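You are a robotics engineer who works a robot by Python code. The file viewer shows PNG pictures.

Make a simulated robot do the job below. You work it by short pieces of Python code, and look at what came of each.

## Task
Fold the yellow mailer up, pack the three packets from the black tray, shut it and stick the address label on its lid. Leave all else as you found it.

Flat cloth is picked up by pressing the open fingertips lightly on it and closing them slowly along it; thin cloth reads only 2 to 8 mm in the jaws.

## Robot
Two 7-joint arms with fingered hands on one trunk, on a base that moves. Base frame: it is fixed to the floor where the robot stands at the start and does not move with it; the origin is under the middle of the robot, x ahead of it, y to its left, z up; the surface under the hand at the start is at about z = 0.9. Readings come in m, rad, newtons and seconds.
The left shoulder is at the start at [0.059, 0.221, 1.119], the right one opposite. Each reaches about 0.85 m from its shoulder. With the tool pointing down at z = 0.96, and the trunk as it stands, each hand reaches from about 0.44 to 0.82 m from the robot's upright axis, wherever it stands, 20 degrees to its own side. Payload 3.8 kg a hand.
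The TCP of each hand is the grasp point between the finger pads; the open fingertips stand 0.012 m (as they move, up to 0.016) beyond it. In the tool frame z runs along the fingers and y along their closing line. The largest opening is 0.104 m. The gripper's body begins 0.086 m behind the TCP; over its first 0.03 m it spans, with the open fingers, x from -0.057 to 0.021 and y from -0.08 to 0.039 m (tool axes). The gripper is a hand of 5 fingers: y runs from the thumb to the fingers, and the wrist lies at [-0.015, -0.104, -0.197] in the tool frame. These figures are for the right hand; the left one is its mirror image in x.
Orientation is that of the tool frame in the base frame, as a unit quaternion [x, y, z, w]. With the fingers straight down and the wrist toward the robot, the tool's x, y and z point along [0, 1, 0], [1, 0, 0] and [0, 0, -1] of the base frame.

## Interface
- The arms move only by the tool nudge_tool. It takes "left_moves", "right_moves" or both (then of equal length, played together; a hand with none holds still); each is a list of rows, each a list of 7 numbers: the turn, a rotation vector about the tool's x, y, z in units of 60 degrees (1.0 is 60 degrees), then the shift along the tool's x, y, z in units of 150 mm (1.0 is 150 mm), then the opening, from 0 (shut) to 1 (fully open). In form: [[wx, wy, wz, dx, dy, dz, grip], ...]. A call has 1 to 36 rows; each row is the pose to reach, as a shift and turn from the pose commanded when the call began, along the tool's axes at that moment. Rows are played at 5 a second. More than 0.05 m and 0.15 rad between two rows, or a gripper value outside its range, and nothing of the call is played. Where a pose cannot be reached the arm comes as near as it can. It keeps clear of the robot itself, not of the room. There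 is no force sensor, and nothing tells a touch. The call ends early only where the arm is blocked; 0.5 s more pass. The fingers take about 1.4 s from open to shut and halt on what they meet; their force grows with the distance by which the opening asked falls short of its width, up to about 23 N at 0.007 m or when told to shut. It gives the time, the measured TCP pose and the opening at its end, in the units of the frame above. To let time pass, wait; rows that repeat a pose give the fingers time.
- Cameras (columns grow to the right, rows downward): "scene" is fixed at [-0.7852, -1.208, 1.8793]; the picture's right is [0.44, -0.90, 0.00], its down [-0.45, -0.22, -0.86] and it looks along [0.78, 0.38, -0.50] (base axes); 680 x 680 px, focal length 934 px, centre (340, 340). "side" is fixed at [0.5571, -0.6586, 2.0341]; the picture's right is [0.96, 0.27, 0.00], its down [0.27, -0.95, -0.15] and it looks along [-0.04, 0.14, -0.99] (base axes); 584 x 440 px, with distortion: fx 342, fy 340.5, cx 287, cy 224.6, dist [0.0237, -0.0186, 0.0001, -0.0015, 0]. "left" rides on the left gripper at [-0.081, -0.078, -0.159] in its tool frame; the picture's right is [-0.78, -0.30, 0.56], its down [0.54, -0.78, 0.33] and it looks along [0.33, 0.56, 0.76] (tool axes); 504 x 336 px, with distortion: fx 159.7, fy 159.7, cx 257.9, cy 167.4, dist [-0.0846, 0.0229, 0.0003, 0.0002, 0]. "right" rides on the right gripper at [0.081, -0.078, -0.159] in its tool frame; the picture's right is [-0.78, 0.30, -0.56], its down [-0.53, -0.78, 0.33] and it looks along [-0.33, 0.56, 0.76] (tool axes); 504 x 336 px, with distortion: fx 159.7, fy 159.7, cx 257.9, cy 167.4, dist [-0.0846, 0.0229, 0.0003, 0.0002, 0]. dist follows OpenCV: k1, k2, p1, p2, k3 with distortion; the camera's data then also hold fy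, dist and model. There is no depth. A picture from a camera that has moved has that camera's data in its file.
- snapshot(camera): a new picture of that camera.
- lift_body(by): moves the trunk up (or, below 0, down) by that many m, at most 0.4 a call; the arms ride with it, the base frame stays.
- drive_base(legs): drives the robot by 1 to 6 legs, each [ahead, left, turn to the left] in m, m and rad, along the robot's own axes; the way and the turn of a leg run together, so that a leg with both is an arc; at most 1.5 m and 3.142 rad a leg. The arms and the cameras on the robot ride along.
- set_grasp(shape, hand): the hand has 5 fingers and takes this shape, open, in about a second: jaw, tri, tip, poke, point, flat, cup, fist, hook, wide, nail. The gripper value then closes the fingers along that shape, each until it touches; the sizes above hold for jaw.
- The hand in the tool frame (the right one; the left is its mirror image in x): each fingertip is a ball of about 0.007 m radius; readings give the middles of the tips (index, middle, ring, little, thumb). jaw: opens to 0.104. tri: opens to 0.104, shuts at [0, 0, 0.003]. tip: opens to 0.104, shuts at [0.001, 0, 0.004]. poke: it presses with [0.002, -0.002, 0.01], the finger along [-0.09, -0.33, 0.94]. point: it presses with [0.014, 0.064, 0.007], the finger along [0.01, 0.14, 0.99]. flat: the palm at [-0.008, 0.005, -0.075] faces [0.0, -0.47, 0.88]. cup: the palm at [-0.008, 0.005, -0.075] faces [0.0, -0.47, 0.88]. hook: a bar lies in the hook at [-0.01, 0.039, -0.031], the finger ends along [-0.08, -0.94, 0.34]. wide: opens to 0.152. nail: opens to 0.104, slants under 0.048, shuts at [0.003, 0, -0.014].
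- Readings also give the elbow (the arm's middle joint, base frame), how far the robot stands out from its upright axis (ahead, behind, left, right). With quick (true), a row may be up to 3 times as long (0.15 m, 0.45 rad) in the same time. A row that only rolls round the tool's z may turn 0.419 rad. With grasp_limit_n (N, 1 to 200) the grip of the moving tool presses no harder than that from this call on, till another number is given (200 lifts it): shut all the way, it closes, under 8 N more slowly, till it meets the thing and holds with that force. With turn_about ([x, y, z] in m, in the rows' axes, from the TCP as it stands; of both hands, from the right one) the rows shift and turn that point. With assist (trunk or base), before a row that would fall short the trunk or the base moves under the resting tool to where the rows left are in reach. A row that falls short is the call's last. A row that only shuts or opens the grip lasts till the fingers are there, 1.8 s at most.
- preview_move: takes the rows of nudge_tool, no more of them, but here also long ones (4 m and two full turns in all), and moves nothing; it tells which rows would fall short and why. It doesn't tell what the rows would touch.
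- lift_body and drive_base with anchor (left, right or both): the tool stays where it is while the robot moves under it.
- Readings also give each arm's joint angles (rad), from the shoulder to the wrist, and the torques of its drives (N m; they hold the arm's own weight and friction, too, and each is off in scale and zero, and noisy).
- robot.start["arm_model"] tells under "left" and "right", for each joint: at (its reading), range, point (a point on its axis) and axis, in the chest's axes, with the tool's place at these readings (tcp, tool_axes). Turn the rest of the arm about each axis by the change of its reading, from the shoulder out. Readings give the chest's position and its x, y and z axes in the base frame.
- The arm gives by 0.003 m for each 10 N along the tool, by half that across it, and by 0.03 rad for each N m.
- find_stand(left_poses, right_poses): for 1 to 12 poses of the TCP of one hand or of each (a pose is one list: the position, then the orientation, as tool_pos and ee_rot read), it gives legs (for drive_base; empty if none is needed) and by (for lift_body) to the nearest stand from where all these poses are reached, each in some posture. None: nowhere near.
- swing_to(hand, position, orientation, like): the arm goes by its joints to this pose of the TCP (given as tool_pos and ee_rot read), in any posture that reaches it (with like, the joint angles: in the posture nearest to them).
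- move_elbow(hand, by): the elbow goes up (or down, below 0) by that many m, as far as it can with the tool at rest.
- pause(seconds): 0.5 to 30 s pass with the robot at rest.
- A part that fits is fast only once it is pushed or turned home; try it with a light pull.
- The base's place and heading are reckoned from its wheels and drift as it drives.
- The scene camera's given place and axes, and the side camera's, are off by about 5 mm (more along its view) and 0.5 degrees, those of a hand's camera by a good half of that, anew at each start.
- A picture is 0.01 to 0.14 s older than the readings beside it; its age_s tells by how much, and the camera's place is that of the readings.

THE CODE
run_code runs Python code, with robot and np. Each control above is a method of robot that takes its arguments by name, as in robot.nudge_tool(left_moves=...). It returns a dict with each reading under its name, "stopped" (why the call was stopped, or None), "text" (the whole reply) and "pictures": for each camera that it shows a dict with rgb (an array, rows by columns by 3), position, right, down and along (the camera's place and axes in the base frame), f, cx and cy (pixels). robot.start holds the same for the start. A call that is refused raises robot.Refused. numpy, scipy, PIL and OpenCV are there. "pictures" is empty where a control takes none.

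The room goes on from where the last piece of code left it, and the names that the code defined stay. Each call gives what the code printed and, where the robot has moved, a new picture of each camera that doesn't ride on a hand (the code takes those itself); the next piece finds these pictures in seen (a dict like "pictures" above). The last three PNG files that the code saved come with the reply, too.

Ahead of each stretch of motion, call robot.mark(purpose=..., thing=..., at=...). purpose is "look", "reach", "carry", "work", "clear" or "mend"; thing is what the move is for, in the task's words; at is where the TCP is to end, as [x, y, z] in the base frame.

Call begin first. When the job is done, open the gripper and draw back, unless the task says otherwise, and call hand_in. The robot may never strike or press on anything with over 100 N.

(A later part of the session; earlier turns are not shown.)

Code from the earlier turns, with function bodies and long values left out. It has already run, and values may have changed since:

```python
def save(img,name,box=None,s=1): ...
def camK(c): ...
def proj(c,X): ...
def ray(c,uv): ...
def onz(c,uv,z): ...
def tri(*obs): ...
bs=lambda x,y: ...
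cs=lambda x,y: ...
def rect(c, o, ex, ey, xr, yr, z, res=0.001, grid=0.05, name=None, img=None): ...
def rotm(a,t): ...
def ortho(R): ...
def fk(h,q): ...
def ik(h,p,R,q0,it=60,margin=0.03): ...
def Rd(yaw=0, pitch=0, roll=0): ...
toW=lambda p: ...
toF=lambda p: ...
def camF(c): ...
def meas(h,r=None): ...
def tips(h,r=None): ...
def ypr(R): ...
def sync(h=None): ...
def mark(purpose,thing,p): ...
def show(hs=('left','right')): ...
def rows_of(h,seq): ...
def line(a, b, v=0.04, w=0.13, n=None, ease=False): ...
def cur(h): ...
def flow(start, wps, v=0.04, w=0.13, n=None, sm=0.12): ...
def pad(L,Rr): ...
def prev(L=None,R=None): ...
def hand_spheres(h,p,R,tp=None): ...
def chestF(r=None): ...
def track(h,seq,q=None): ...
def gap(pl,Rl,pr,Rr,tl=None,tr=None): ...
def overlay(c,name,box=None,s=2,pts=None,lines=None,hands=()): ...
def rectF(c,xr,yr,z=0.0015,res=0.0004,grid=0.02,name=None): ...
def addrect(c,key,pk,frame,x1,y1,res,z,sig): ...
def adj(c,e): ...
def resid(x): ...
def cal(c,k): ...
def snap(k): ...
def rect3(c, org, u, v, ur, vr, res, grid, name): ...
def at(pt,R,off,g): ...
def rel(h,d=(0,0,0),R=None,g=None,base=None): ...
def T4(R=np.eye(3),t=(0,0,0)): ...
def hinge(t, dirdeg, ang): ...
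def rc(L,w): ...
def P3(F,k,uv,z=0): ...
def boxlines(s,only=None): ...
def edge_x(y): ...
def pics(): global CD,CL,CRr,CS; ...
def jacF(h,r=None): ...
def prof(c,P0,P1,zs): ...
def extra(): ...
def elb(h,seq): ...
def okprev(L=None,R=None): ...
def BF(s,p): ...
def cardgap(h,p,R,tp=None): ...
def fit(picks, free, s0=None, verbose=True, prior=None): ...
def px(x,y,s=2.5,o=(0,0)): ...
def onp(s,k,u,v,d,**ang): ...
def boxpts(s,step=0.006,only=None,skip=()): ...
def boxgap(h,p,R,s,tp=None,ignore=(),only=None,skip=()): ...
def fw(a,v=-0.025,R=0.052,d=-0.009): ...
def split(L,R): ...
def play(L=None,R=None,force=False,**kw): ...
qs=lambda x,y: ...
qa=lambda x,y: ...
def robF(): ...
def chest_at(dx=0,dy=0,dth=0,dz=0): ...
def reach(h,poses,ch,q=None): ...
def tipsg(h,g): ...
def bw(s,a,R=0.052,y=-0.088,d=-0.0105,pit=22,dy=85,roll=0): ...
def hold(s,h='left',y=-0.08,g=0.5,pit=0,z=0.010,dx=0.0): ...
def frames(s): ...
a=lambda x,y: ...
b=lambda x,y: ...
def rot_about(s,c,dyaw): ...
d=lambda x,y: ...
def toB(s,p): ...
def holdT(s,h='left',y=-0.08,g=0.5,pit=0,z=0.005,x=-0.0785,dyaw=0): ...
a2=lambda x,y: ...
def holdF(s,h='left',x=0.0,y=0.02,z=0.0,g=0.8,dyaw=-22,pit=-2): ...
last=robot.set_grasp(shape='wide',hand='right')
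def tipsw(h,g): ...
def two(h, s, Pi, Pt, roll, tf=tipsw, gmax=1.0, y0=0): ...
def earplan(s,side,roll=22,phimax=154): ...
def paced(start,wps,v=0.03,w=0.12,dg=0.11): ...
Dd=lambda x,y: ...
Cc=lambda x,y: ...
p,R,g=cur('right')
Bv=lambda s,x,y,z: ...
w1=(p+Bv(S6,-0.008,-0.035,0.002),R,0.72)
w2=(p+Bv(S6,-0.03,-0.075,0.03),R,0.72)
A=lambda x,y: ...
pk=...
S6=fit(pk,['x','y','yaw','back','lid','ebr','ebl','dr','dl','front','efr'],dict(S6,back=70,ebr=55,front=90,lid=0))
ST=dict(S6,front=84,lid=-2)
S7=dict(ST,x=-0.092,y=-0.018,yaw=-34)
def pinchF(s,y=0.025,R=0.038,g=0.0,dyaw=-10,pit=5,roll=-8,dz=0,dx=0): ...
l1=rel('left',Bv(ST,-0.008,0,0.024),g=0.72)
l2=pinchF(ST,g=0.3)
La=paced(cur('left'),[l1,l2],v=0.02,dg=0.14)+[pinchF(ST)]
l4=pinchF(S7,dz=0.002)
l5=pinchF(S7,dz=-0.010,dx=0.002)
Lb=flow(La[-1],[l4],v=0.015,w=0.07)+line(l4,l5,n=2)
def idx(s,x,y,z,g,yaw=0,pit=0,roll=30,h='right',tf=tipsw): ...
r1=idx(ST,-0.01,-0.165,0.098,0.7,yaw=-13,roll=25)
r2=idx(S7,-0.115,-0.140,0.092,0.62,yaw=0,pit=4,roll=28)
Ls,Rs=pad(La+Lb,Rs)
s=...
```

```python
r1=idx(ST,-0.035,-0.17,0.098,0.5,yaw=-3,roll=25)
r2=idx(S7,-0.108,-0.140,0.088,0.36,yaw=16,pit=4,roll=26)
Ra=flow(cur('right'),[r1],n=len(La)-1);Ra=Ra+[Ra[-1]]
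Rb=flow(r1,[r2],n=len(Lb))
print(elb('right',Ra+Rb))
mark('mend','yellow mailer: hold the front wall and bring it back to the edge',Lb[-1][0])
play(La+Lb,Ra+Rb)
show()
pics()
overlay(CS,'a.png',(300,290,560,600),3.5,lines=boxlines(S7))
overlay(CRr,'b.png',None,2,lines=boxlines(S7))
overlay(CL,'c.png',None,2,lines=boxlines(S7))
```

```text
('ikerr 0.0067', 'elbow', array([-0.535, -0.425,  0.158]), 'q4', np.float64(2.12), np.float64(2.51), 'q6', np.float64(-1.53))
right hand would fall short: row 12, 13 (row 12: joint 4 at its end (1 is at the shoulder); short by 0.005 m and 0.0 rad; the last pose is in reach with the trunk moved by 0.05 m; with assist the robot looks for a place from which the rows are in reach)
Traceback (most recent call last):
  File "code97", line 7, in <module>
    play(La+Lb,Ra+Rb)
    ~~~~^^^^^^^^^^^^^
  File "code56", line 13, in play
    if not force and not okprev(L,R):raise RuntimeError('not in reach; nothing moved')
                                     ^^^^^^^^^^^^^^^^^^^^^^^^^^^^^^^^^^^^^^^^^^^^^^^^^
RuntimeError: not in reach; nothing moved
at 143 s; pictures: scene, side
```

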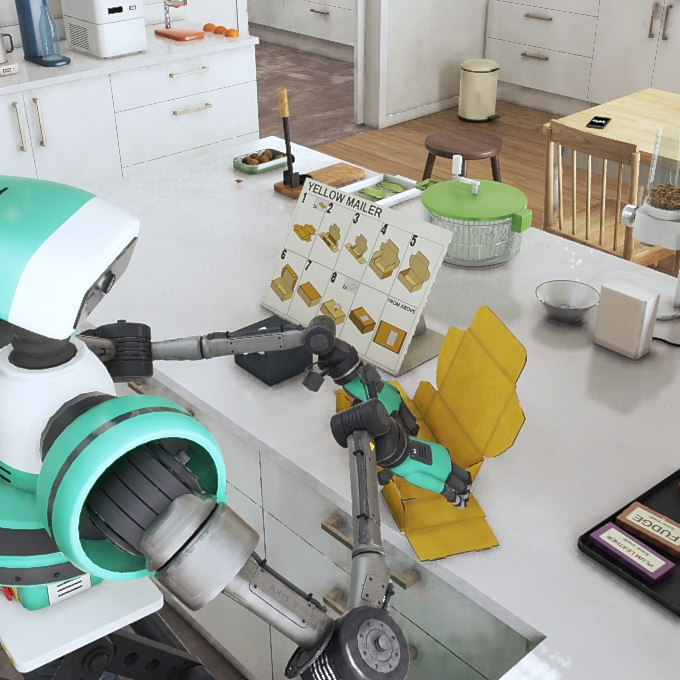

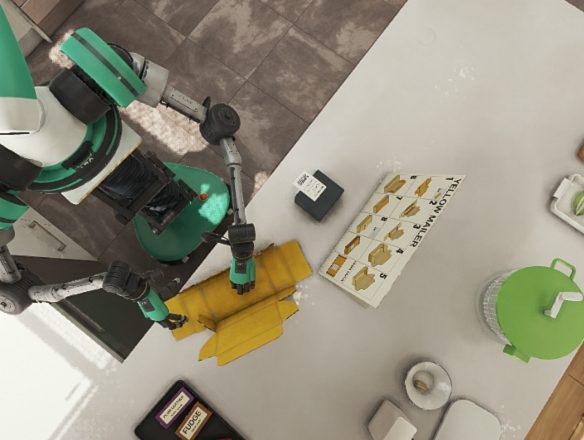

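```python
for yw,pt,rl in[(16,4,26),(0,0,26),(0,-8,26),(10,-8,20),(10,-8,12),(16,-12,15),(25,-10,10),(0,-5,12)]:
    ps=[idx(S7,-0.105,-0.140,z,0.36,yaw=yw,pit=pt,roll=rl) for z in(0.088,0.045)]
    print(yw,pt,rl,reach('right',ps,chestF()))
```

```text
16 4 26 ['BAD0.011 q4 2.49 q5 0.18 q6 -1.53 q7 1.69 el [-0.52 -0.42  0.16]', 'ok  q4 2.46 q5 0.05 q6 -1.40 q7 1.75 el [-0.55 -0.43  0.16]']
0 0 26 ['ok  q4 2.48 q5 0.05 q6 -1.82 q7 1.83 el [-0.51 -0.38  0.13]', 'ok  q4 2.41 q5 -0.03 q6 -1.69 q7 1.87 el [-0.53 -0.39  0.13]']
0 -8 26 ['ok  q4 2.47 q5 0.28 q6 -1.76 q7 1.79 el [-0.52 -0.39  0.14]', 'ok  q4 2.42 q5 0.19 q6 -1.62 q7 1.81 el [-0.54 -0.4   0.13]']
10 -8 20 ['ok  q4 2.44 q5 0.44 q6 -1.74 q7 1.61 el [-0.5  -0.4   0.15]', 'ok  q4 2.40 q5 0.34 q6 -1.62 q7 1.62 el [-0.52 -0.4   0.14]']
10 -8 12 ['ok  q4 2.37 q5 0.44 q6 -1.92 q7 1.56 el [-0.48 -0.37  0.15]', 'ok  q4 2.34 q5 0.36 q6 -1.80 q7 1.58 el [-0.5  -0.38  0.14]']
16 -12 15 ['ok  q4 2.38 q5 0.61 q6 -1.78 q7 1.46 el [-0.49 -0.39  0.16]', 'ok  q4 2.34 q5 0.52 q6 -1.66 q7 1.46 el [-0.51 -0.4   0.15]']
25 -10 10 ['ok  q4 2.36 q5 0.64 q6 -1.77 q7 1.32 el [-0.48 -0.4   0.17]', 'ok  q4 2.33 q5 0.54 q6 -1.66 q7 1.32 el [-0.5  -0.4   0.16]']
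0 -5 12 ['ok  q4 2.34 q5 0.49 q6 -1.98 q7 1.93 el [-0.44 -0.37  0.19]', 'ok  q4 2.30 q5 0.40 q6 -1.88 q7 1.95 el [-0.45 -0.38  0.18]']
at 143 s; pictures: none, as the robot has not moved
```

```python
r1=idx(ST,-0.035,-0.17,0.098,0.5,yaw=-5,pit=-4,roll=18)
r2=idx(S7,-0.105,-0.140,0.086,0.36,yaw=12,pit=-4,roll=14)
Ra=flow(cur('right'),[r1],n=len(La)-1);Ra=Ra+[Ra[-1]]
Rb=flow(r1,[r2],n=len(Lb))
print(elb('right',Ra+Rb),min(gap(l[0],l[1],r[0],r[1],tipsg('left',l[2]),tipsw('right',r[2]))[0] for l,r in zip(La+Lb,Ra+Rb)))
mark('mend','yellow mailer: hold the front wall and bring it back to the edge',Lb[-1][0])
play(La+Lb,Ra+Rb)
show()
pics()
overlay(CS,'a.png',(300,290,560,600),3.5,lines=boxlines(S7))
overlay(CRr,'b.png',None,2,lines=boxlines(S7))
overlay(CL,'c.png',None,2,lines=boxlines(S7))
```

```text
('ikerr 0.0001', 'elbow', array([-0.487, -0.383,  0.15 ]), 'q4', np.float64(2.11), np.float64(2.42), 'q6', np.float64(-1.85)) 0.0888
left p [-0.1379  0.0408  0.0397] ypr [-44.1   5.8  -7.7] w 0.0 err [-1.5 -1.3 10.9] [-0.35 -0.73 -0.02]
   index [-0.1386  0.0323  0.0366] thumb [-0.1449  0.046   0.0373] q [ 0.8   0.6  -0.86  1.67  1.05 -1.02  0.02] tau [6.69, 3.31, 1.06, 0.74, -0.45, -0.87, -0.23]
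right p [-0.2938 -0.0698  0.0895] ypr [-21.9  -3.7  13.9] w 0.0515 err [-2.3  0.1 -1.1] [-0.17 -0.26  0.04]
   index [-0.2602 -0.0749  0.085 ] thumb [-0.3237 -0.0573  0.0888] q [ 0.62  0.65 -0.92  2.42  0.34 -1.85  1.58] tau [8.76, 1.58, 5.39, 3.41, -0.63, 0.41, -0.02]
t 147.3 stopped None
at 147 s; pictures: scene, side, a.png, b.png, c.png
```

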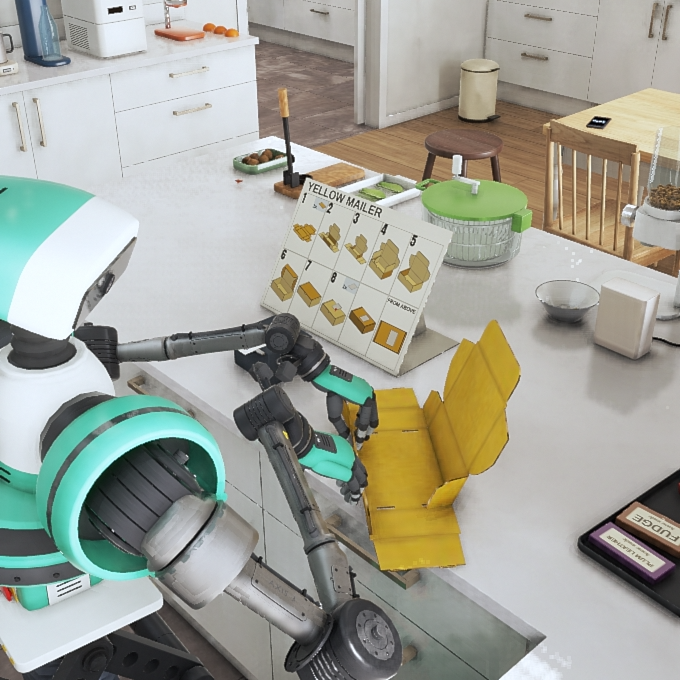

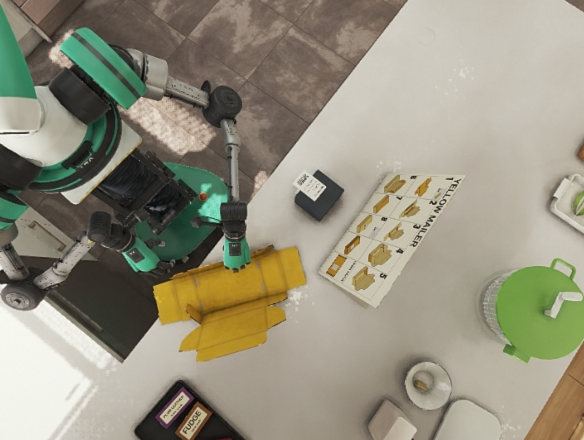

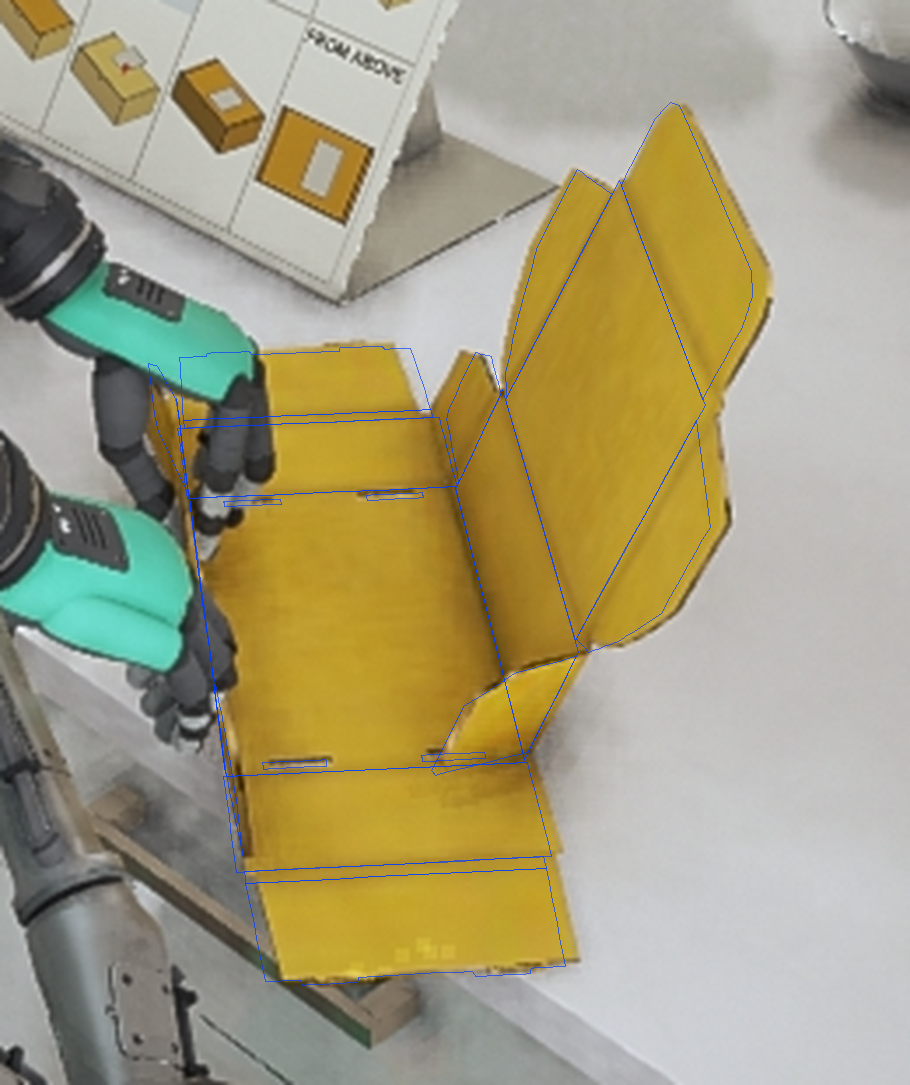

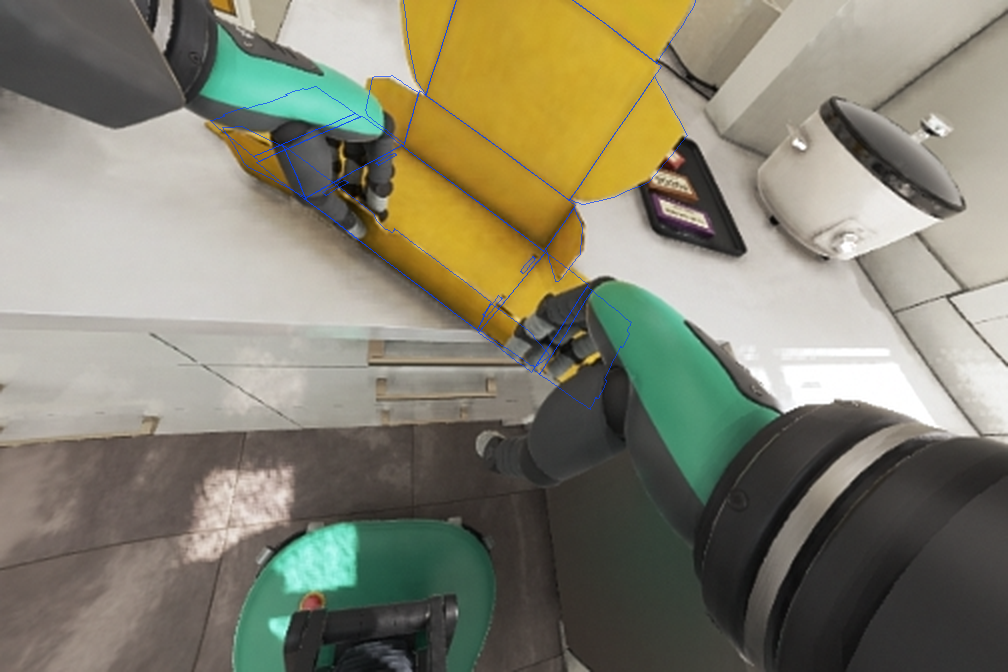

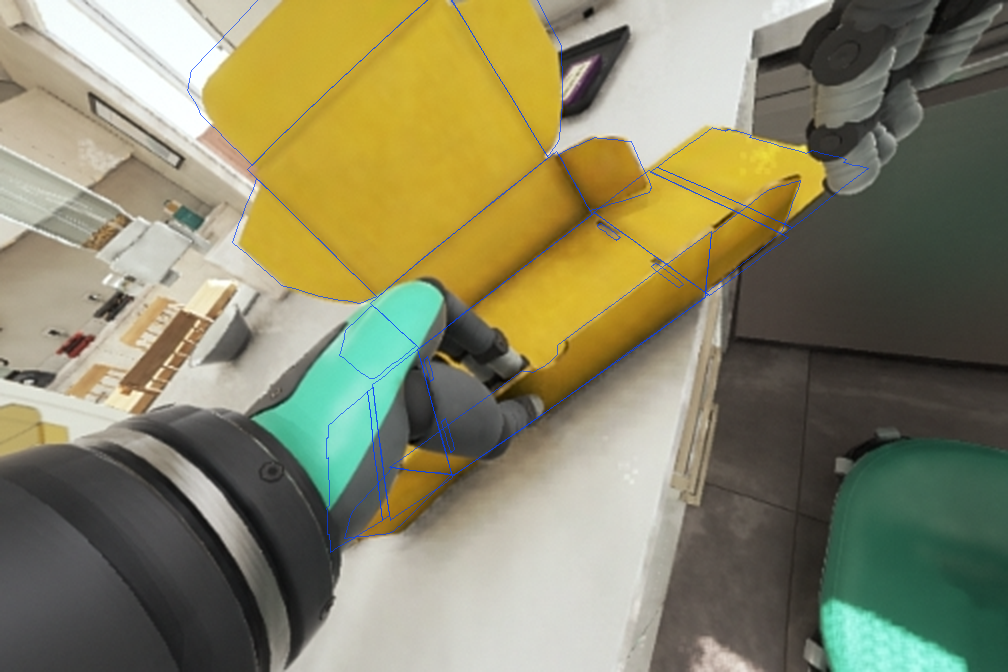

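```python
A=lambda x,y:px(x,y,3.5,(300,290))
pk=[(CS,'ir',(0.0603,-0.0635),A(282,979)),(CS,'ir',(0.0603,0.0635),A(580,961)),(CS,'il',(0.0603,-0.0635),A(393,344)),(CS,'base',(-0.0365,-0.1018),A(298,762)),(CS,'base',(0.0365,0.1018),A(389,492)),(CS,'base',(-0.0365,0.1018),A(245,501)),(CS,'lid',(0,-0.097),A(589,641)),(CS,'lid',(0.134,-0.097),A(722,397)),
(CL,'ir',(0.0603,0.0635),b(706,126)),(CL,'efr',(0.0638,-0.045),b(799,176)),(CL,'front',(0.0635,0.1057),b(713,229)),(CL,'ebr',(0.0638,0.045),b(629,139)),(CL,'ebr',(0.0638,0.0075),b(648,186)),(CL,'lid',(0,-0.097),b(552,156)),(CL,'base',(0.0365,-0.1018),b(607,226))]
ST=fit(pk,['x','y','yaw','back','ebr','front','efr'],S7)
seq=[idx(ST,-0.102,-0.154,0.040,0.36,yaw=12,pit=-3,roll=14)];SS=[ST]
for ph,g_,yw,rl in[(8,0.36,12,14),(32,0.38,11,16),(56,0.42,10,19),(80,0.46,8,22),(104,0.46,6,24),(126,0.40,5,25),(143,0.30,4,25),(156,0.19,3,25),(164,0.10,3,25)]:
    q=toB(ST,onp(ST,'efr',0.049,-0.034,-0.009,efr=ph));seq.append(idx(ST,*q,g_,yaw=yw,pit=0,roll=rl));SS.append(dict(ST,efr=ph))
pl,Rl=meas('left')
for (p,R,g),s in zip(seq,SS):
    t=tipsw('right',g);print(round(s['efr']),toB(ST,p+R@t[0]).round(3),toB(ST,p+R@t[4]).round(3),boxgap('right',p,R,s,t,skip=('efr',)),boxgap('right',p,R,s,t,only=('efr',)),gap(pl,Rl,p,R,None,t))
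Rs=paced(cur('right'),seq,v=0.026);print(len(Rs),elb('right',Rs))
```

```text
{'x': -0.0925, 'y': -0.0178, 'yaw': -32.3849, 'back': 68.8661, 'ebr': 56.9534, 'front': 82.5911, 'efr': 2.3474} res [1.6 0.6 1.5 1.3 1.2 1.1 2.  2.1 0.8 0.2 0.6 1.3 1.1 4.2 2.5]
2 [-0.102 -0.154  0.04 ] [-0.168 -0.176  0.043] (0.0368, 28, 'ir') (0.0065, 14, 'efr') (0.087, (3, 3))
8 [-0.075 -0.155  0.034] [-0.141 -0.177  0.034] (0.021, 28, 'ir') (-0.0057, 15, 'efr') (0.0843, (3, 3))
32 [-0.055 -0.152  0.037] [-0.125 -0.173  0.036] (0.0222, 28, 'ir') (-0.0054, 15, 'efr') (0.0847, (3, 3))
56 [-0.038 -0.141  0.039] [-0.114 -0.161  0.038] (0.0227, 28, 'sr') (-0.0023, 15, 'efr') (0.0829, (3, 3))
80 [-0.027 -0.123  0.041] [-0.109 -0.142  0.039] (0.0224, 28, 'sr') (-0.0001, 16, 'efr') (0.0736, (3, 3))
104 [-0.024 -0.103  0.041] [-0.107 -0.118  0.039] (0.0216, 28, 'sr') (-0.0001, 16, 'efr') (0.057, (3, 3))
126 [-0.028 -0.084  0.041] [-0.103 -0.098  0.038] (0.02, 40, 'front') (-0.0001, 16, 'efr') (0.0404, (3, 3))
143 [-0.037 -0.072  0.039] [-0.096 -0.083  0.037] (0.0133, 40, 'front') (-0.0001, 16, 'efr') (0.0264, (3, 3))
156 [-0.045 -0.065  0.038] [-0.088 -0.074  0.036] (0.0056, 40, 'front') (-0.0001, 16, 'efr') (0.0174, (3, 3))
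164 [-0.051 -0.061  0.038] [-0.081 -0.069  0.036] (-0.0016, 40, 'front') (-0.0001, 16, 'efr') (0.0142, (3, 3))
11 ('ikerr 0.0000', 'elbow', array([-0.483, -0.351,  0.131]), 'q4', np.float64(2.05), np.float64(2.42), 'q6', np.float64(-1.75))
at 147 s; pictures: none, as the robot has not moved
```

```python
seq=[idx(ST,-0.102,-0.154,0.040,0.36,yaw=12,pit=-3,roll=14)]
for ph,g_,yw,rl in[(8,0.36,12,14),(32,0.38,11,17),(56,0.42,10,21),(80,0.46,9,25),(104,0.46,8,28),(124,0.41,7,30),(140,0.32,6,31),(152,0.22,6,32),(163,0.115,6,32)]:
    q=toB(ST,onp(ST,'efr',0.049,-0.036,-0.009,efr=ph));seq.append(idx(ST,*q,g_,yaw=yw,pit=0,roll=rl))
Rs=paced(cur('right'),seq,v=0.022)
print(gap(pl,Rl,Rs[-1][0],Rs[-1][1],None,tipsw('right',0.1)))
mark('work','yellow mailer right front ear',Rs[-1][0])
play(None,Rs)
show()
print([toB(ST,t).round(4) for t in tips('right')],last['right_fingertips'])
pics()
s=dict(ST,efr=160)
overlay(CS,'a.png',(300,290,560,600),3.5,lines=boxlines(s))
overlay(CRr,'b.png',None,2,lines=boxlines(s))
overlay(CL,'c.png',None,2,lines=boxlines(s))
```

```text
(0.0402, (3, 3))
left p [-0.136   0.0407  0.038 ] ypr [-44.1   5.9  -7.9] w 0.0 err [ 0.5 -1.4  9.2] [-0.52 -0.7   0.01]
   index [-0.1366  0.0322  0.0349] thumb [-0.1417  0.0453  0.0349] q [ 0.8   0.6  -0.86  1.67  1.05 -1.02  0.02] tau [5.34, 3.4, 0.42, 1.01, -0.23, -1.91, -0.15]
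right p [-0.1864 -0.0414  0.0391] ypr [-26.2   0.4  31.9] w 0.0269 err [-1.1  1.2 -0.6] [-0.25 -0.22 -0.06]
   index [-0.1705 -0.0428  0.0408] thumb [-0.1929 -0.0387  0.0396] q [ 0.54  0.61 -0.92  2.1   0.13 -1.33  1.72] tau [12.2, 1.11, 7.41, 3.95, -1.9, 0.82, 0.17]
t 150.4 stopped None
[array([-0.0525, -0.0629,  0.0408]), array([-0.048 , -0.0769,  0.0321]), array([-0.0433, -0.0913,  0.0249]), array([-0.0393, -0.1093,  0.0268]), array([-0.0736, -0.0714,  0.0396])] [[0.0058, 0.0149, 0.0017], [-0.0111, 0.0179, 0.0015], [-0.0275, 0.021, -0.0002], [-0.042, 0.0231, -0.0115], [-0.0001, -0.007, -0.0007]]
at 151 s; pictures: scene, side, a.png, b.png, c.png
```

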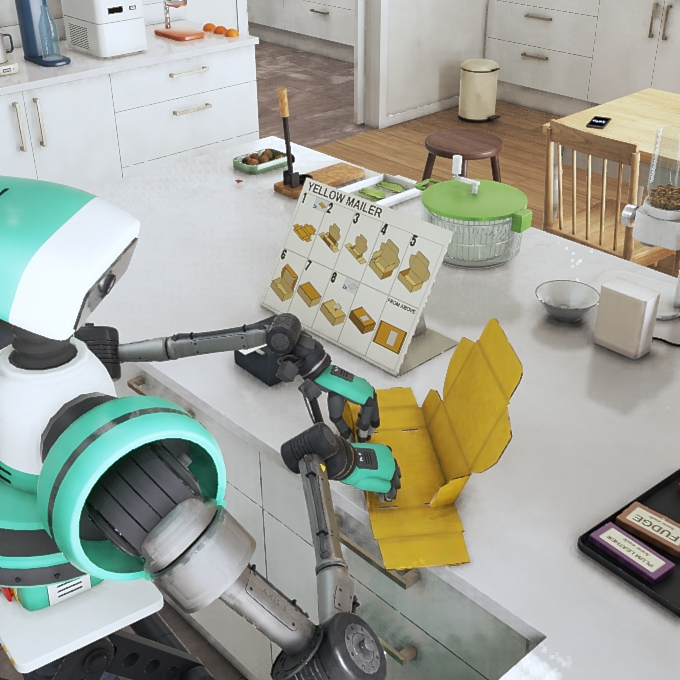

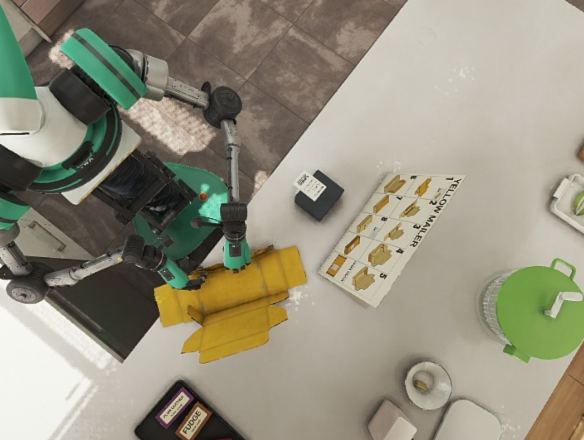

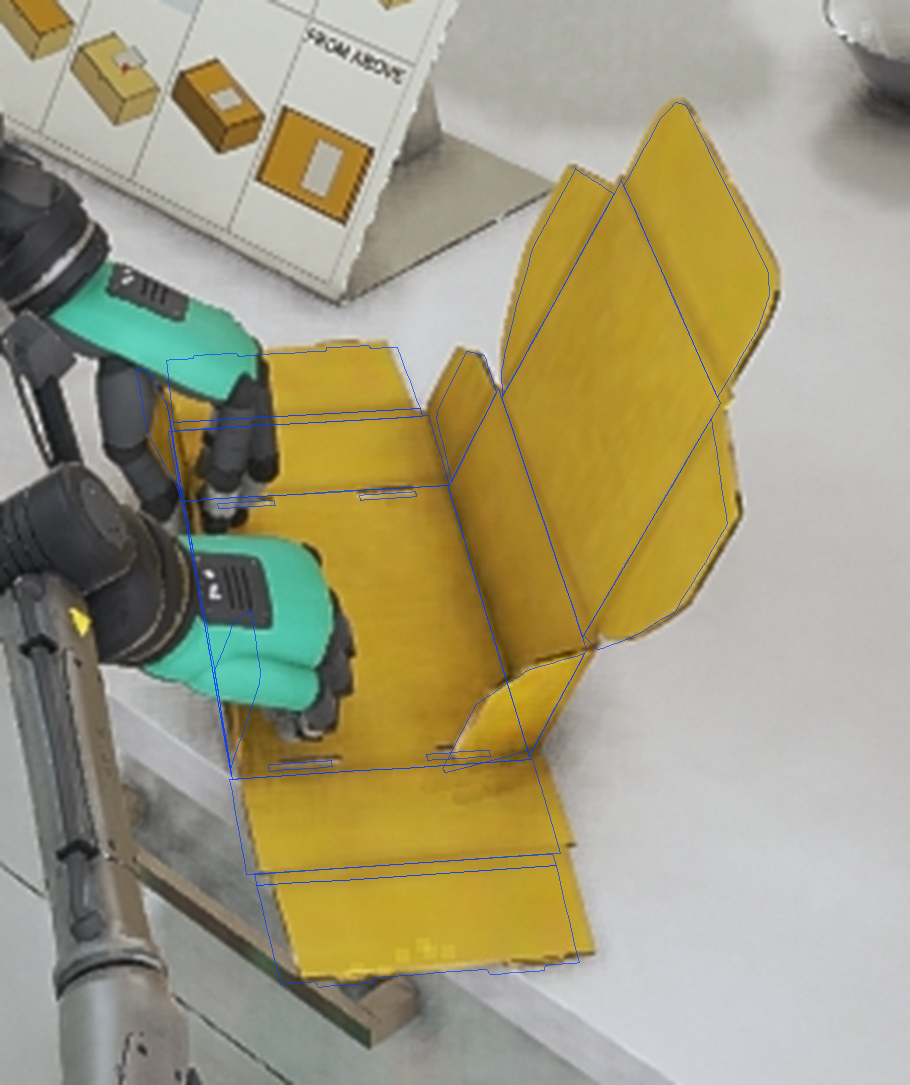

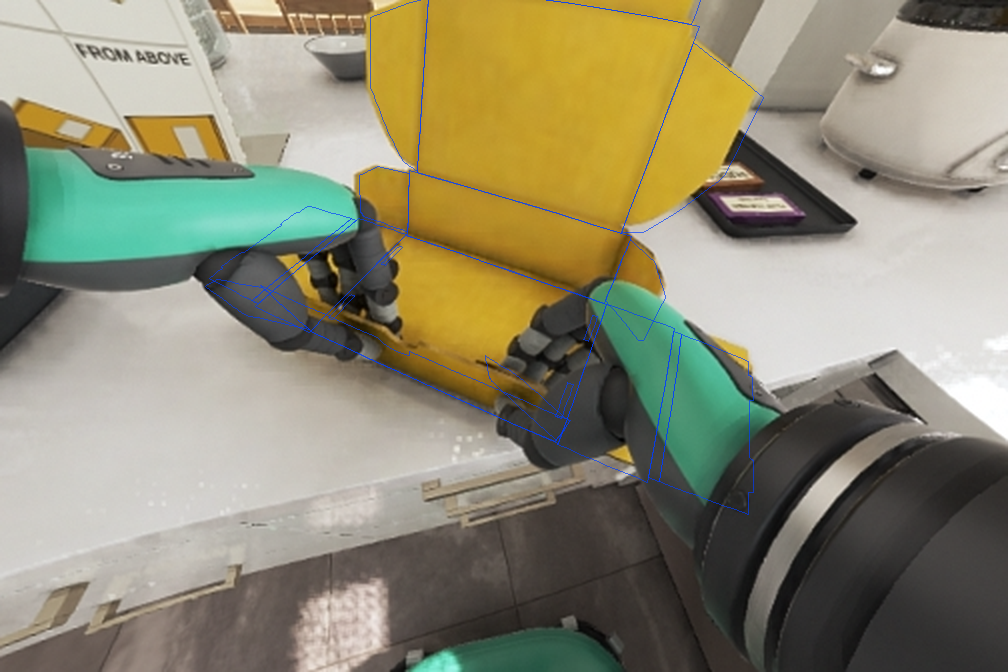

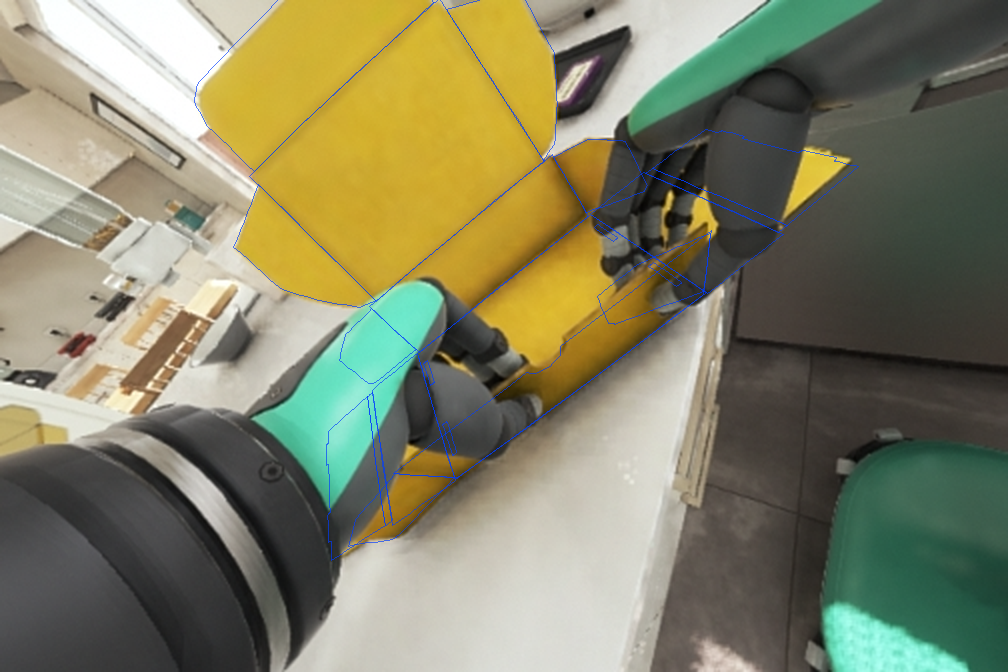

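```python
seq=[]
for ph,g_,yw,rl in[(148,0.26,7,31),(128,0.40,9,29),(105,0.46,12,26),(82,0.46,17,22)]:
    q=toB(ST,onp(ST,'efr',0.05,-0.036,-0.011,efr=ph));seq.append(idx(ST,*q,g_,yaw=yw,pit=2,roll=rl))
seq.append(idx(ST,-0.022,-0.152,0.052,0.44,yaw=24,pit=6,roll=17))
Rs=paced(cur('right'),seq,v=0.028,dg=0.14)
mark('clear','yellow mailer right front ear',Rs[-1][0])
play(None,Rs)
show()
pics()
s=dict(ST,efr=88)
overlay(CS,'a.png',(300,290,560,600),3.5,lines=boxlines(s))
overlay(CRr,'b.png',None,2,lines=boxlines(s))
overlay(CL,'c.png',None,2,lines=boxlines(s))
```

```text
left p [-0.1363  0.0414  0.0387] ypr [-44.    6.   -7.9] w 0.0 err [ 0.1 -0.7  9.9] [-0.61 -0.76  0.12]
   index [-0.137   0.0329  0.0356] thumb [-0.1437  0.046   0.0353] q [ 0.8   0.6  -0.86  1.67  1.05 -1.02  0.03] tau [6.41, 2.69, 1.09, 1.33, -0.46, -1.27, -0.23]
right p [-0.2334 -0.1336  0.0491] ypr [-8.2  6.4 17. ] w 0.0645 err [-0.2  0.9 -0.8] [-0.07 -0.34  0.11]
   index [-0.1931 -0.134   0.0509] thumb [-0.2725 -0.1258  0.0419] q [ 0.51  1.02 -0.86  2.34  0.34 -1.22  1.43] tau [8.8, 4.02, 6.25, 3.26, -0.71, 0.57, 0.03]
t 152.3 stopped None
at 152 s; pictures: scene, side, a.png, b.png, c.png
```

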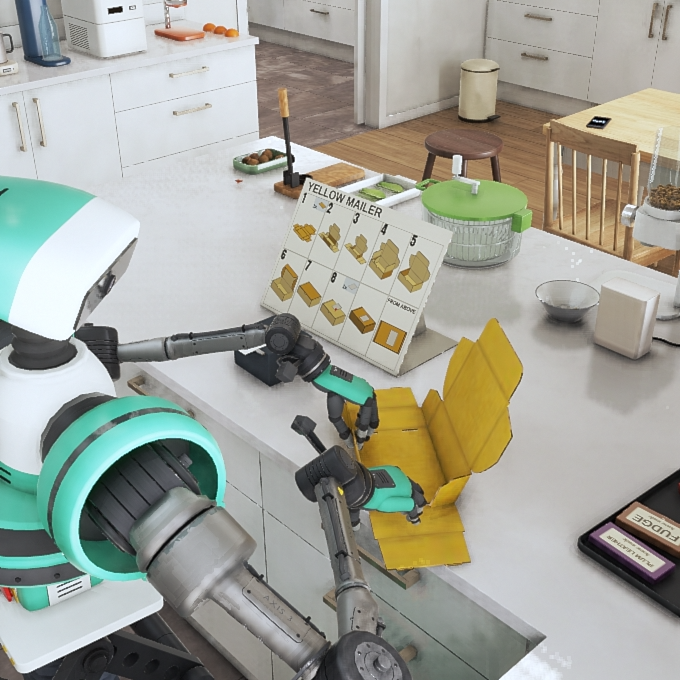

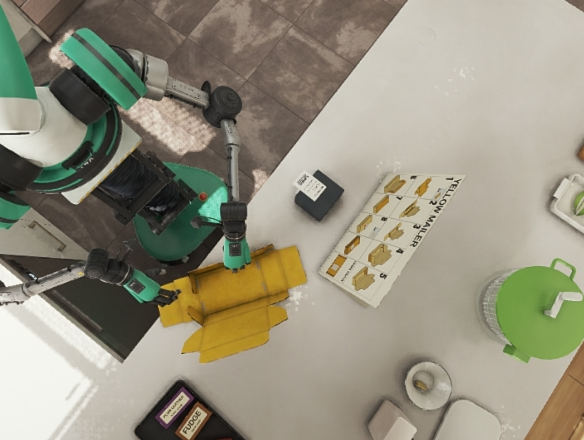

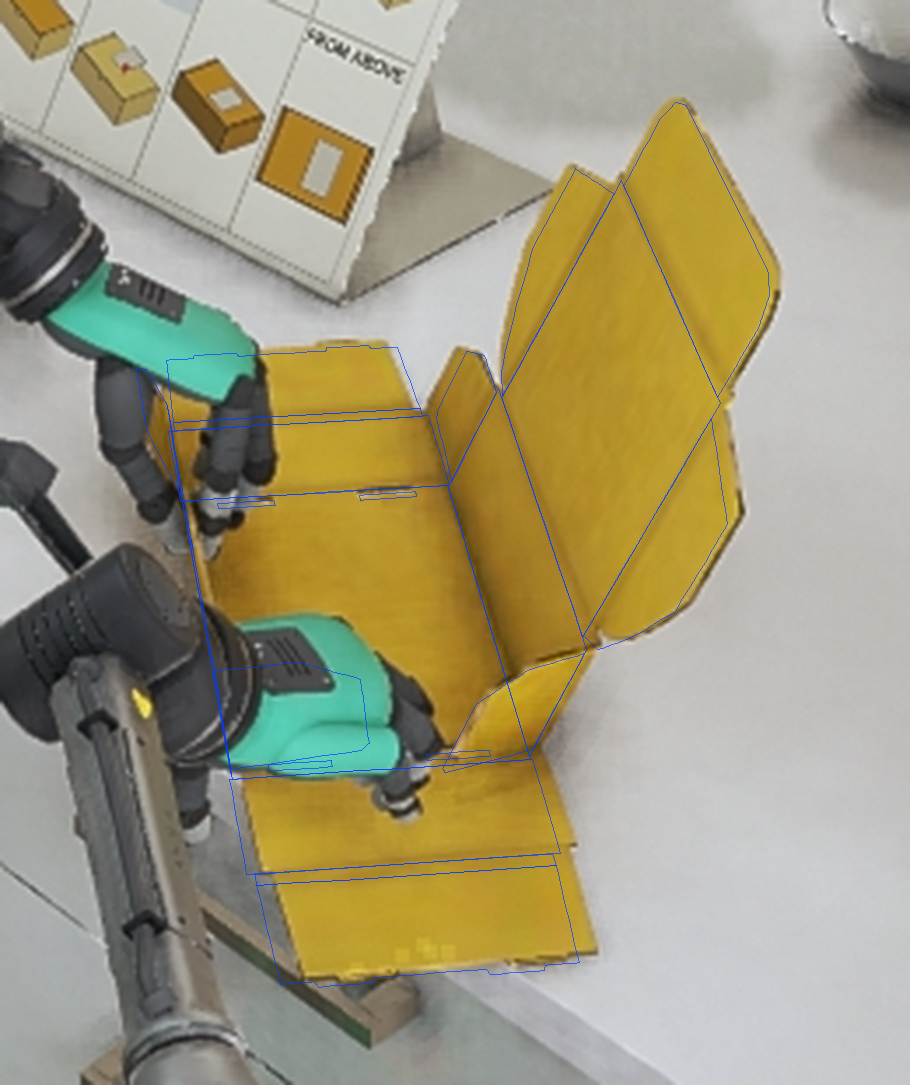

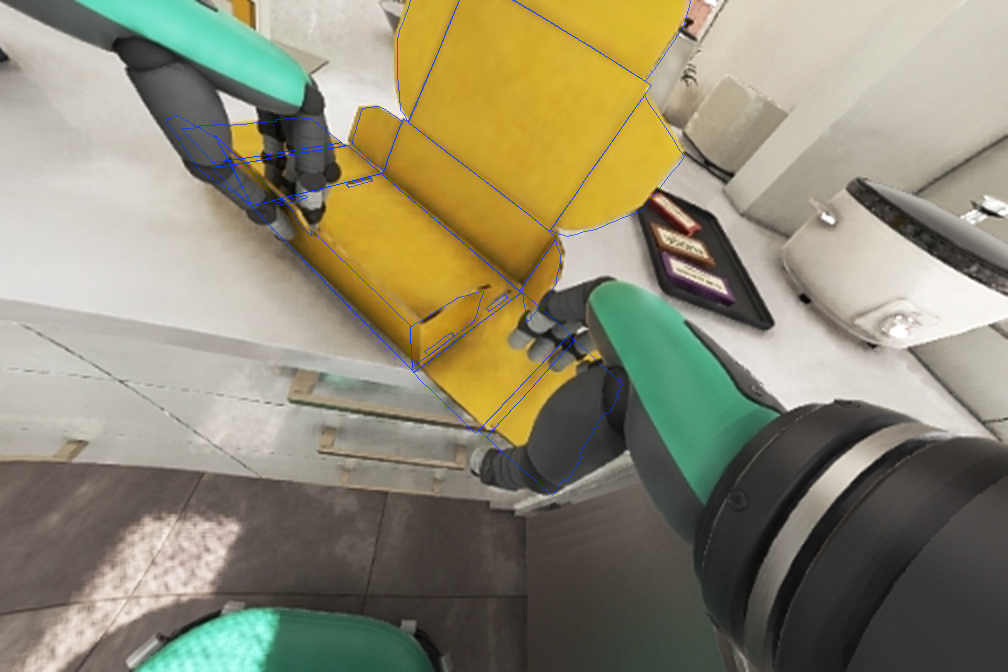

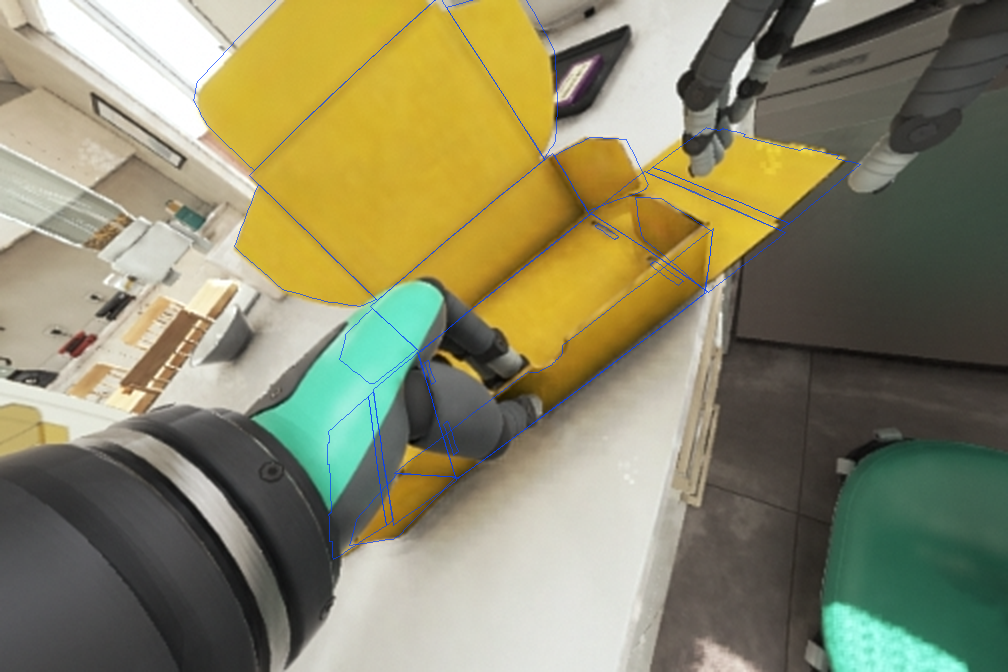

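```python
pk=[(CS,'ir',(0.0603,-0.0635),A(303,977)),(CS,'ir',(0.0603,0.0635),A(599,952)),(CS,'il',(0.0603,-0.0635),A(386,343)),(CS,'base',(0.0365,0.1018),A(386,491)),(CS,'base',(-0.0365,0.1018),A(244,501)),(CS,'lid',(0,-0.097),A(597,637)),(CS,'lid',(0.134,-0.097),A(731,394)),(CS,'lid',(0,0.097),A(500,393)),
(CL,'ir',(0.0603,0.0635),b(692,130)),(CL,'front',(0.0635,0.1057),b(706,225)),(CL,'ebr',(0.0638,0.045),b(622,140)),(CL,'ebr',(0.0638,0.0075),b(641,184)),(CL,'lid',(0,-0.097),b(547,157)),(CL,'base',(0.0365,-0.1018),b(602,225)),(CL,'front',(0,0.1057),b(703,290)),
(CRr,'front',(0.0635,0.1057),b(416,326)),(CRr,'efr',(0.0638,-0.045),b(488,287)),(CRr,'front',(0,0.1057),b(419,366)),(CRr,'lid',(0,0.097),b(407,118)),(CRr,'ebl',(0.0638,-0.045),b(357,108))]
ST=fit(pk,['x','y','yaw','back','ebr','front','efr','lid'],dict(ST,efr=88))
def sidepose(s,side,yf,zf,yt,zt,x=0.0,dyaw=0,tf=tipsw,roll=0):
    # middle fingertip at (yf,zf), thumb at (yt,zt); y given for the right side
    h={'r':'right','l':'left'}[side];sg=1 if side=='r' else -1
    dist=np.hypot(yf-yt,zf-zt);g=float(np.clip((dist-0.015)/(0.152 if tf is tipsw else 0.104),0,1))
    pit=np.degrees(np.arctan2(zf-zt,yf-yt))+np.degrees(0.002/max(dist,0.03))
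    R=Rd(s['yaw']+sg*(90+dyaw),pit,roll);return(BF(s,(x,sg*yf,zf))-R@tf(h,g)[1],R,g)
def sidept(be,r,i,l=0.044,d=0.0085):
    s=dict(ST,x=0,y=0,yaw=0,sr=be,rr=r,ir=i);p=onp(s,'ir',l,0,-d);return p[1],p[2]
def sideplan(s,side):
    out=[]
    def add(yf,zf,pit,dist,x,st,dyaw=0,yt=None,zt=None):
        if yt is None:yt=yf-dist*np.cos(np.radians(pit));zt=zf-dist*np.sin(np.radians(pit))
        out.append((sidepose(s,side,yf,zf,yt,zt,x,dyaw),dict(s,**{'s'+side:st[0],'r'+side:st[1],'i'+side:st[2]})))
    add(-0.268,-0.004,44,0.09,-0.034,(0,0,0),-14)
    add(-0.250,-0.026,52,0.09,-0.034,(0,0,0),-8)
    add(-0.220,-0.022,52,0.09,-0.034,(1,0,0),-4)
    for be,pit,x in((17,52,-0.033),(35,52,-0.03),(53,51,-0.024),(71,50,-0.016),(88,47,-0.008)):
        add(*sidept(be,3,3,0.042),pit,0.085,x,(be,3,3))
    for r,i,pit,dist,x in((18,16,42,0.078,-0.002),(33,30,33,0.07,0.002)):
        add(*sidept(90,r,i),pit,dist,x,(90,r,i))
    for r,i,zt in((48,45,0.05),(62,60,0.043),(76,74,0.038)):
        add(*sidept(90,r,i,np.interp(r,[48,76],[0.044,0.036])),0,0,0.004,(90,r,i),0,-0.1168,zt)
    add(*sidept(90,86,86,0.032),0,0,0.004,(90,86,86),0,-0.1165,0.034)
    return out
SP=sideplan(ST,'r');pl,Rl=meas('left')
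for (p,R,g),s in SP:
    t=tipsw('right',g);tt=p+t@R.T
    print((s['sr'],s['rr'],s['ir']),'M',toB(ST,tt[1]).round(3),'T',toB(ST,tt[4]).round(3),'pit',ypr(R)[1].round(),'g',round(g,2),'edge',round(min(edge_x(q[1])-q[0] if q[2]<0.012 else 9 for q in tt),3))
    print('      ',boxgap('right',p,R,s,t,only=('sr','rr','ir')),boxgap('right',p,R,s,t,skip=('sr','rr','ir')),gap(pl,Rl,p,R,None,t))
r0=idx(ST,-0.04,-0.235,0.05,0.48,yaw=55,pit=25,roll=6)
seq=flow(cur('right'),[r0,SP[0][0]],v=0.035)+paced(SP[0][0],[e[0] for e in SP[1:]])
print(len(seq),elb('right',seq),okprev(None,seq))
for p,R,g in seq[:12]:print(boxgap('right',p,R,ST,tipsw('right',g)))
```

```text
{'x': -0.0897, 'y': -0.0178, 'yaw': -30.7193, 'back': 69.252, 'ebr': 55.9975, 'front': 81.1796, 'efr': 86.9152, 'lid': -2.9792} res [1.7 1.  0.7 0.6 0.9 2.4 0.7 0.4 1.9 1.  1.3 0.4 4.8 2.9 2.1 1.2 0.3 0.3 1.6 0.6]
(0, 0, 0) M [-0.034 -0.268 -0.004] T [-0.06  -0.328 -0.066] pit 45.0 g 0.49 edge 0.055
       (0.0143, 16, 'ir') (0.1326, 22, 'ebr') (0.273, (16, 16))
(0, 0, 0) M [-0.034 -0.25  -0.026] T [-0.052 -0.303 -0.097] pit 53.0 g 0.49 edge 0.043
       (0.0103, 15, 'ir') (0.1216, 28, 'ebr') (0.2611, (16, 16))
(1, 0, 0) M [-0.034 -0.22  -0.022] T [-0.048 -0.274 -0.093] pit 53.0 g 0.49 edge 0.024
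       (-0.0072, 14, 'ir') (0.0935, 28, 'ebr') (0.2322, (16, 16))
(17, 3, 3) M [-0.033 -0.217  0.031] T [-0.043 -0.27  -0.036] pit 53.0 g 0.46 edge 0.073
       (-0.0053, 27, 'ir') (0.0788, 28, 'ebr') (0.2233, (15, 16))
(35, 3, 3) M [-0.03  -0.203  0.063] T [-0.04  -0.255 -0.004] pit 53.0 g 0.46 edge 0.062
       (-0.008, 21, 'ir') (0.0705, 28, 'ebr') (0.2073, (13, 22))
(53, 3, 3) M [-0.024 -0.179  0.089] T [-0.034 -0.232  0.024] pit 52.0 g 0.46 edge 9
       (-0.0031, 21, 'ir') (0.0571, 28, 'ebr') (0.1841, (13, 16))
(71, 3, 3) M [-0.016 -0.148  0.107] T [-0.026 -0.203  0.042] pit 51.0 g 0.46 edge 9
       (-0.0004, 22, 'ir') (0.0501, 16, 'efr') (0.1548, (12, 16))
(88, 3, 3) M [-0.008 -0.116  0.114] T [-0.018 -0.173  0.052] pit 48.0 g 0.46 edge 9
       (-0.0004, 22, 'ir') (0.0435, 16, 'efr') (0.1239, (11, 16))
(90, 18, 16) M [-0.002 -0.088  0.113] T [-0.012 -0.146  0.061] pit 43.0 g 0.41 edge 9
       (-0.0008, 22, 'ir') (0.0275, 40, 'efr') (0.0978, (11, 16))
(90, 33, 30) M [ 0.002 -0.069  0.098] T [-0.008 -0.127  0.06 ] pit 35.0 g 0.36 edge 9
       (-0.0008, 22, 'ir') (0.0095, 40, 'efr') (0.0784, (12, 16))
(90, 48, 45) M [ 0.004 -0.058  0.075] T [-0.006 -0.117  0.05 ] pit 25.0 g 0.32 edge 9
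       (-0.0008, 22, 'ir') (-0.0001, 40, 'efr') (0.0661, (12, 15))
(90, 62, 60) M [ 0.004 -0.063  0.054] T [-0.006 -0.117  0.043] pit 13.0 g 0.26 edge 9
       (-0.0006, 22, 'ir') (-0.0006, 40, 'efr') (0.0622, (12, 13))
(90, 76, 74) M [ 0.004 -0.075  0.039] T [-0.006 -0.117  0.038] pit 4.0 g 0.17 edge 9
       (-0.0005, 22, 'ir') (-0.0007, 40, 'efr') (0.0647, (13, 13))
(90, 86, 86) M [ 0.004 -0.088  0.034] T [-0.006 -0.117  0.034] pit 4.0 g 0.09 edge 9
       (-0.003, 34, 'ir') (-0.0016, 40, 'efr') (0.0736, (12, 12))
right hand would fall short: row 10, 11, 12, 13, 14, 15, 16, 17, 18, 19, 20, 21, 22, 23, 24, 25, 26, 27, 28, 29, 30, 31, 32, 33 (row 10: joint 1, 7 at its end (1 is at the shoulder); short by 0.008 m and 0.052 rad; another posture of the arm reaches the last pose; with assist the robot looks for a place from which the rows are in reach)
33 ('ikerr 0.0525', 'elbow', array([-0.55 , -0.466,  0.208]), 'q4', np.float64(1.65), np.float64(2.41), 'q6', np.float64(-1.19)) False
(0.0368, 28, 'ir')
(0.0371, 28, 'ir')
(0.0366, 40, 'ir')
(0.0341, 40, 'ir')
(0.0389, 22, 'ir')
(0.0354, 22, 'ir')
(0.0269, 22, 'ir')
(0.0163, 16, 'ir')
(0.0091, 16, 'ir')
(0.0118, 16, 'ir')
(0.0143, 16, 'ir')
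(0.0118, 16, 'ir')
at 152 s; pictures: scene, side
```

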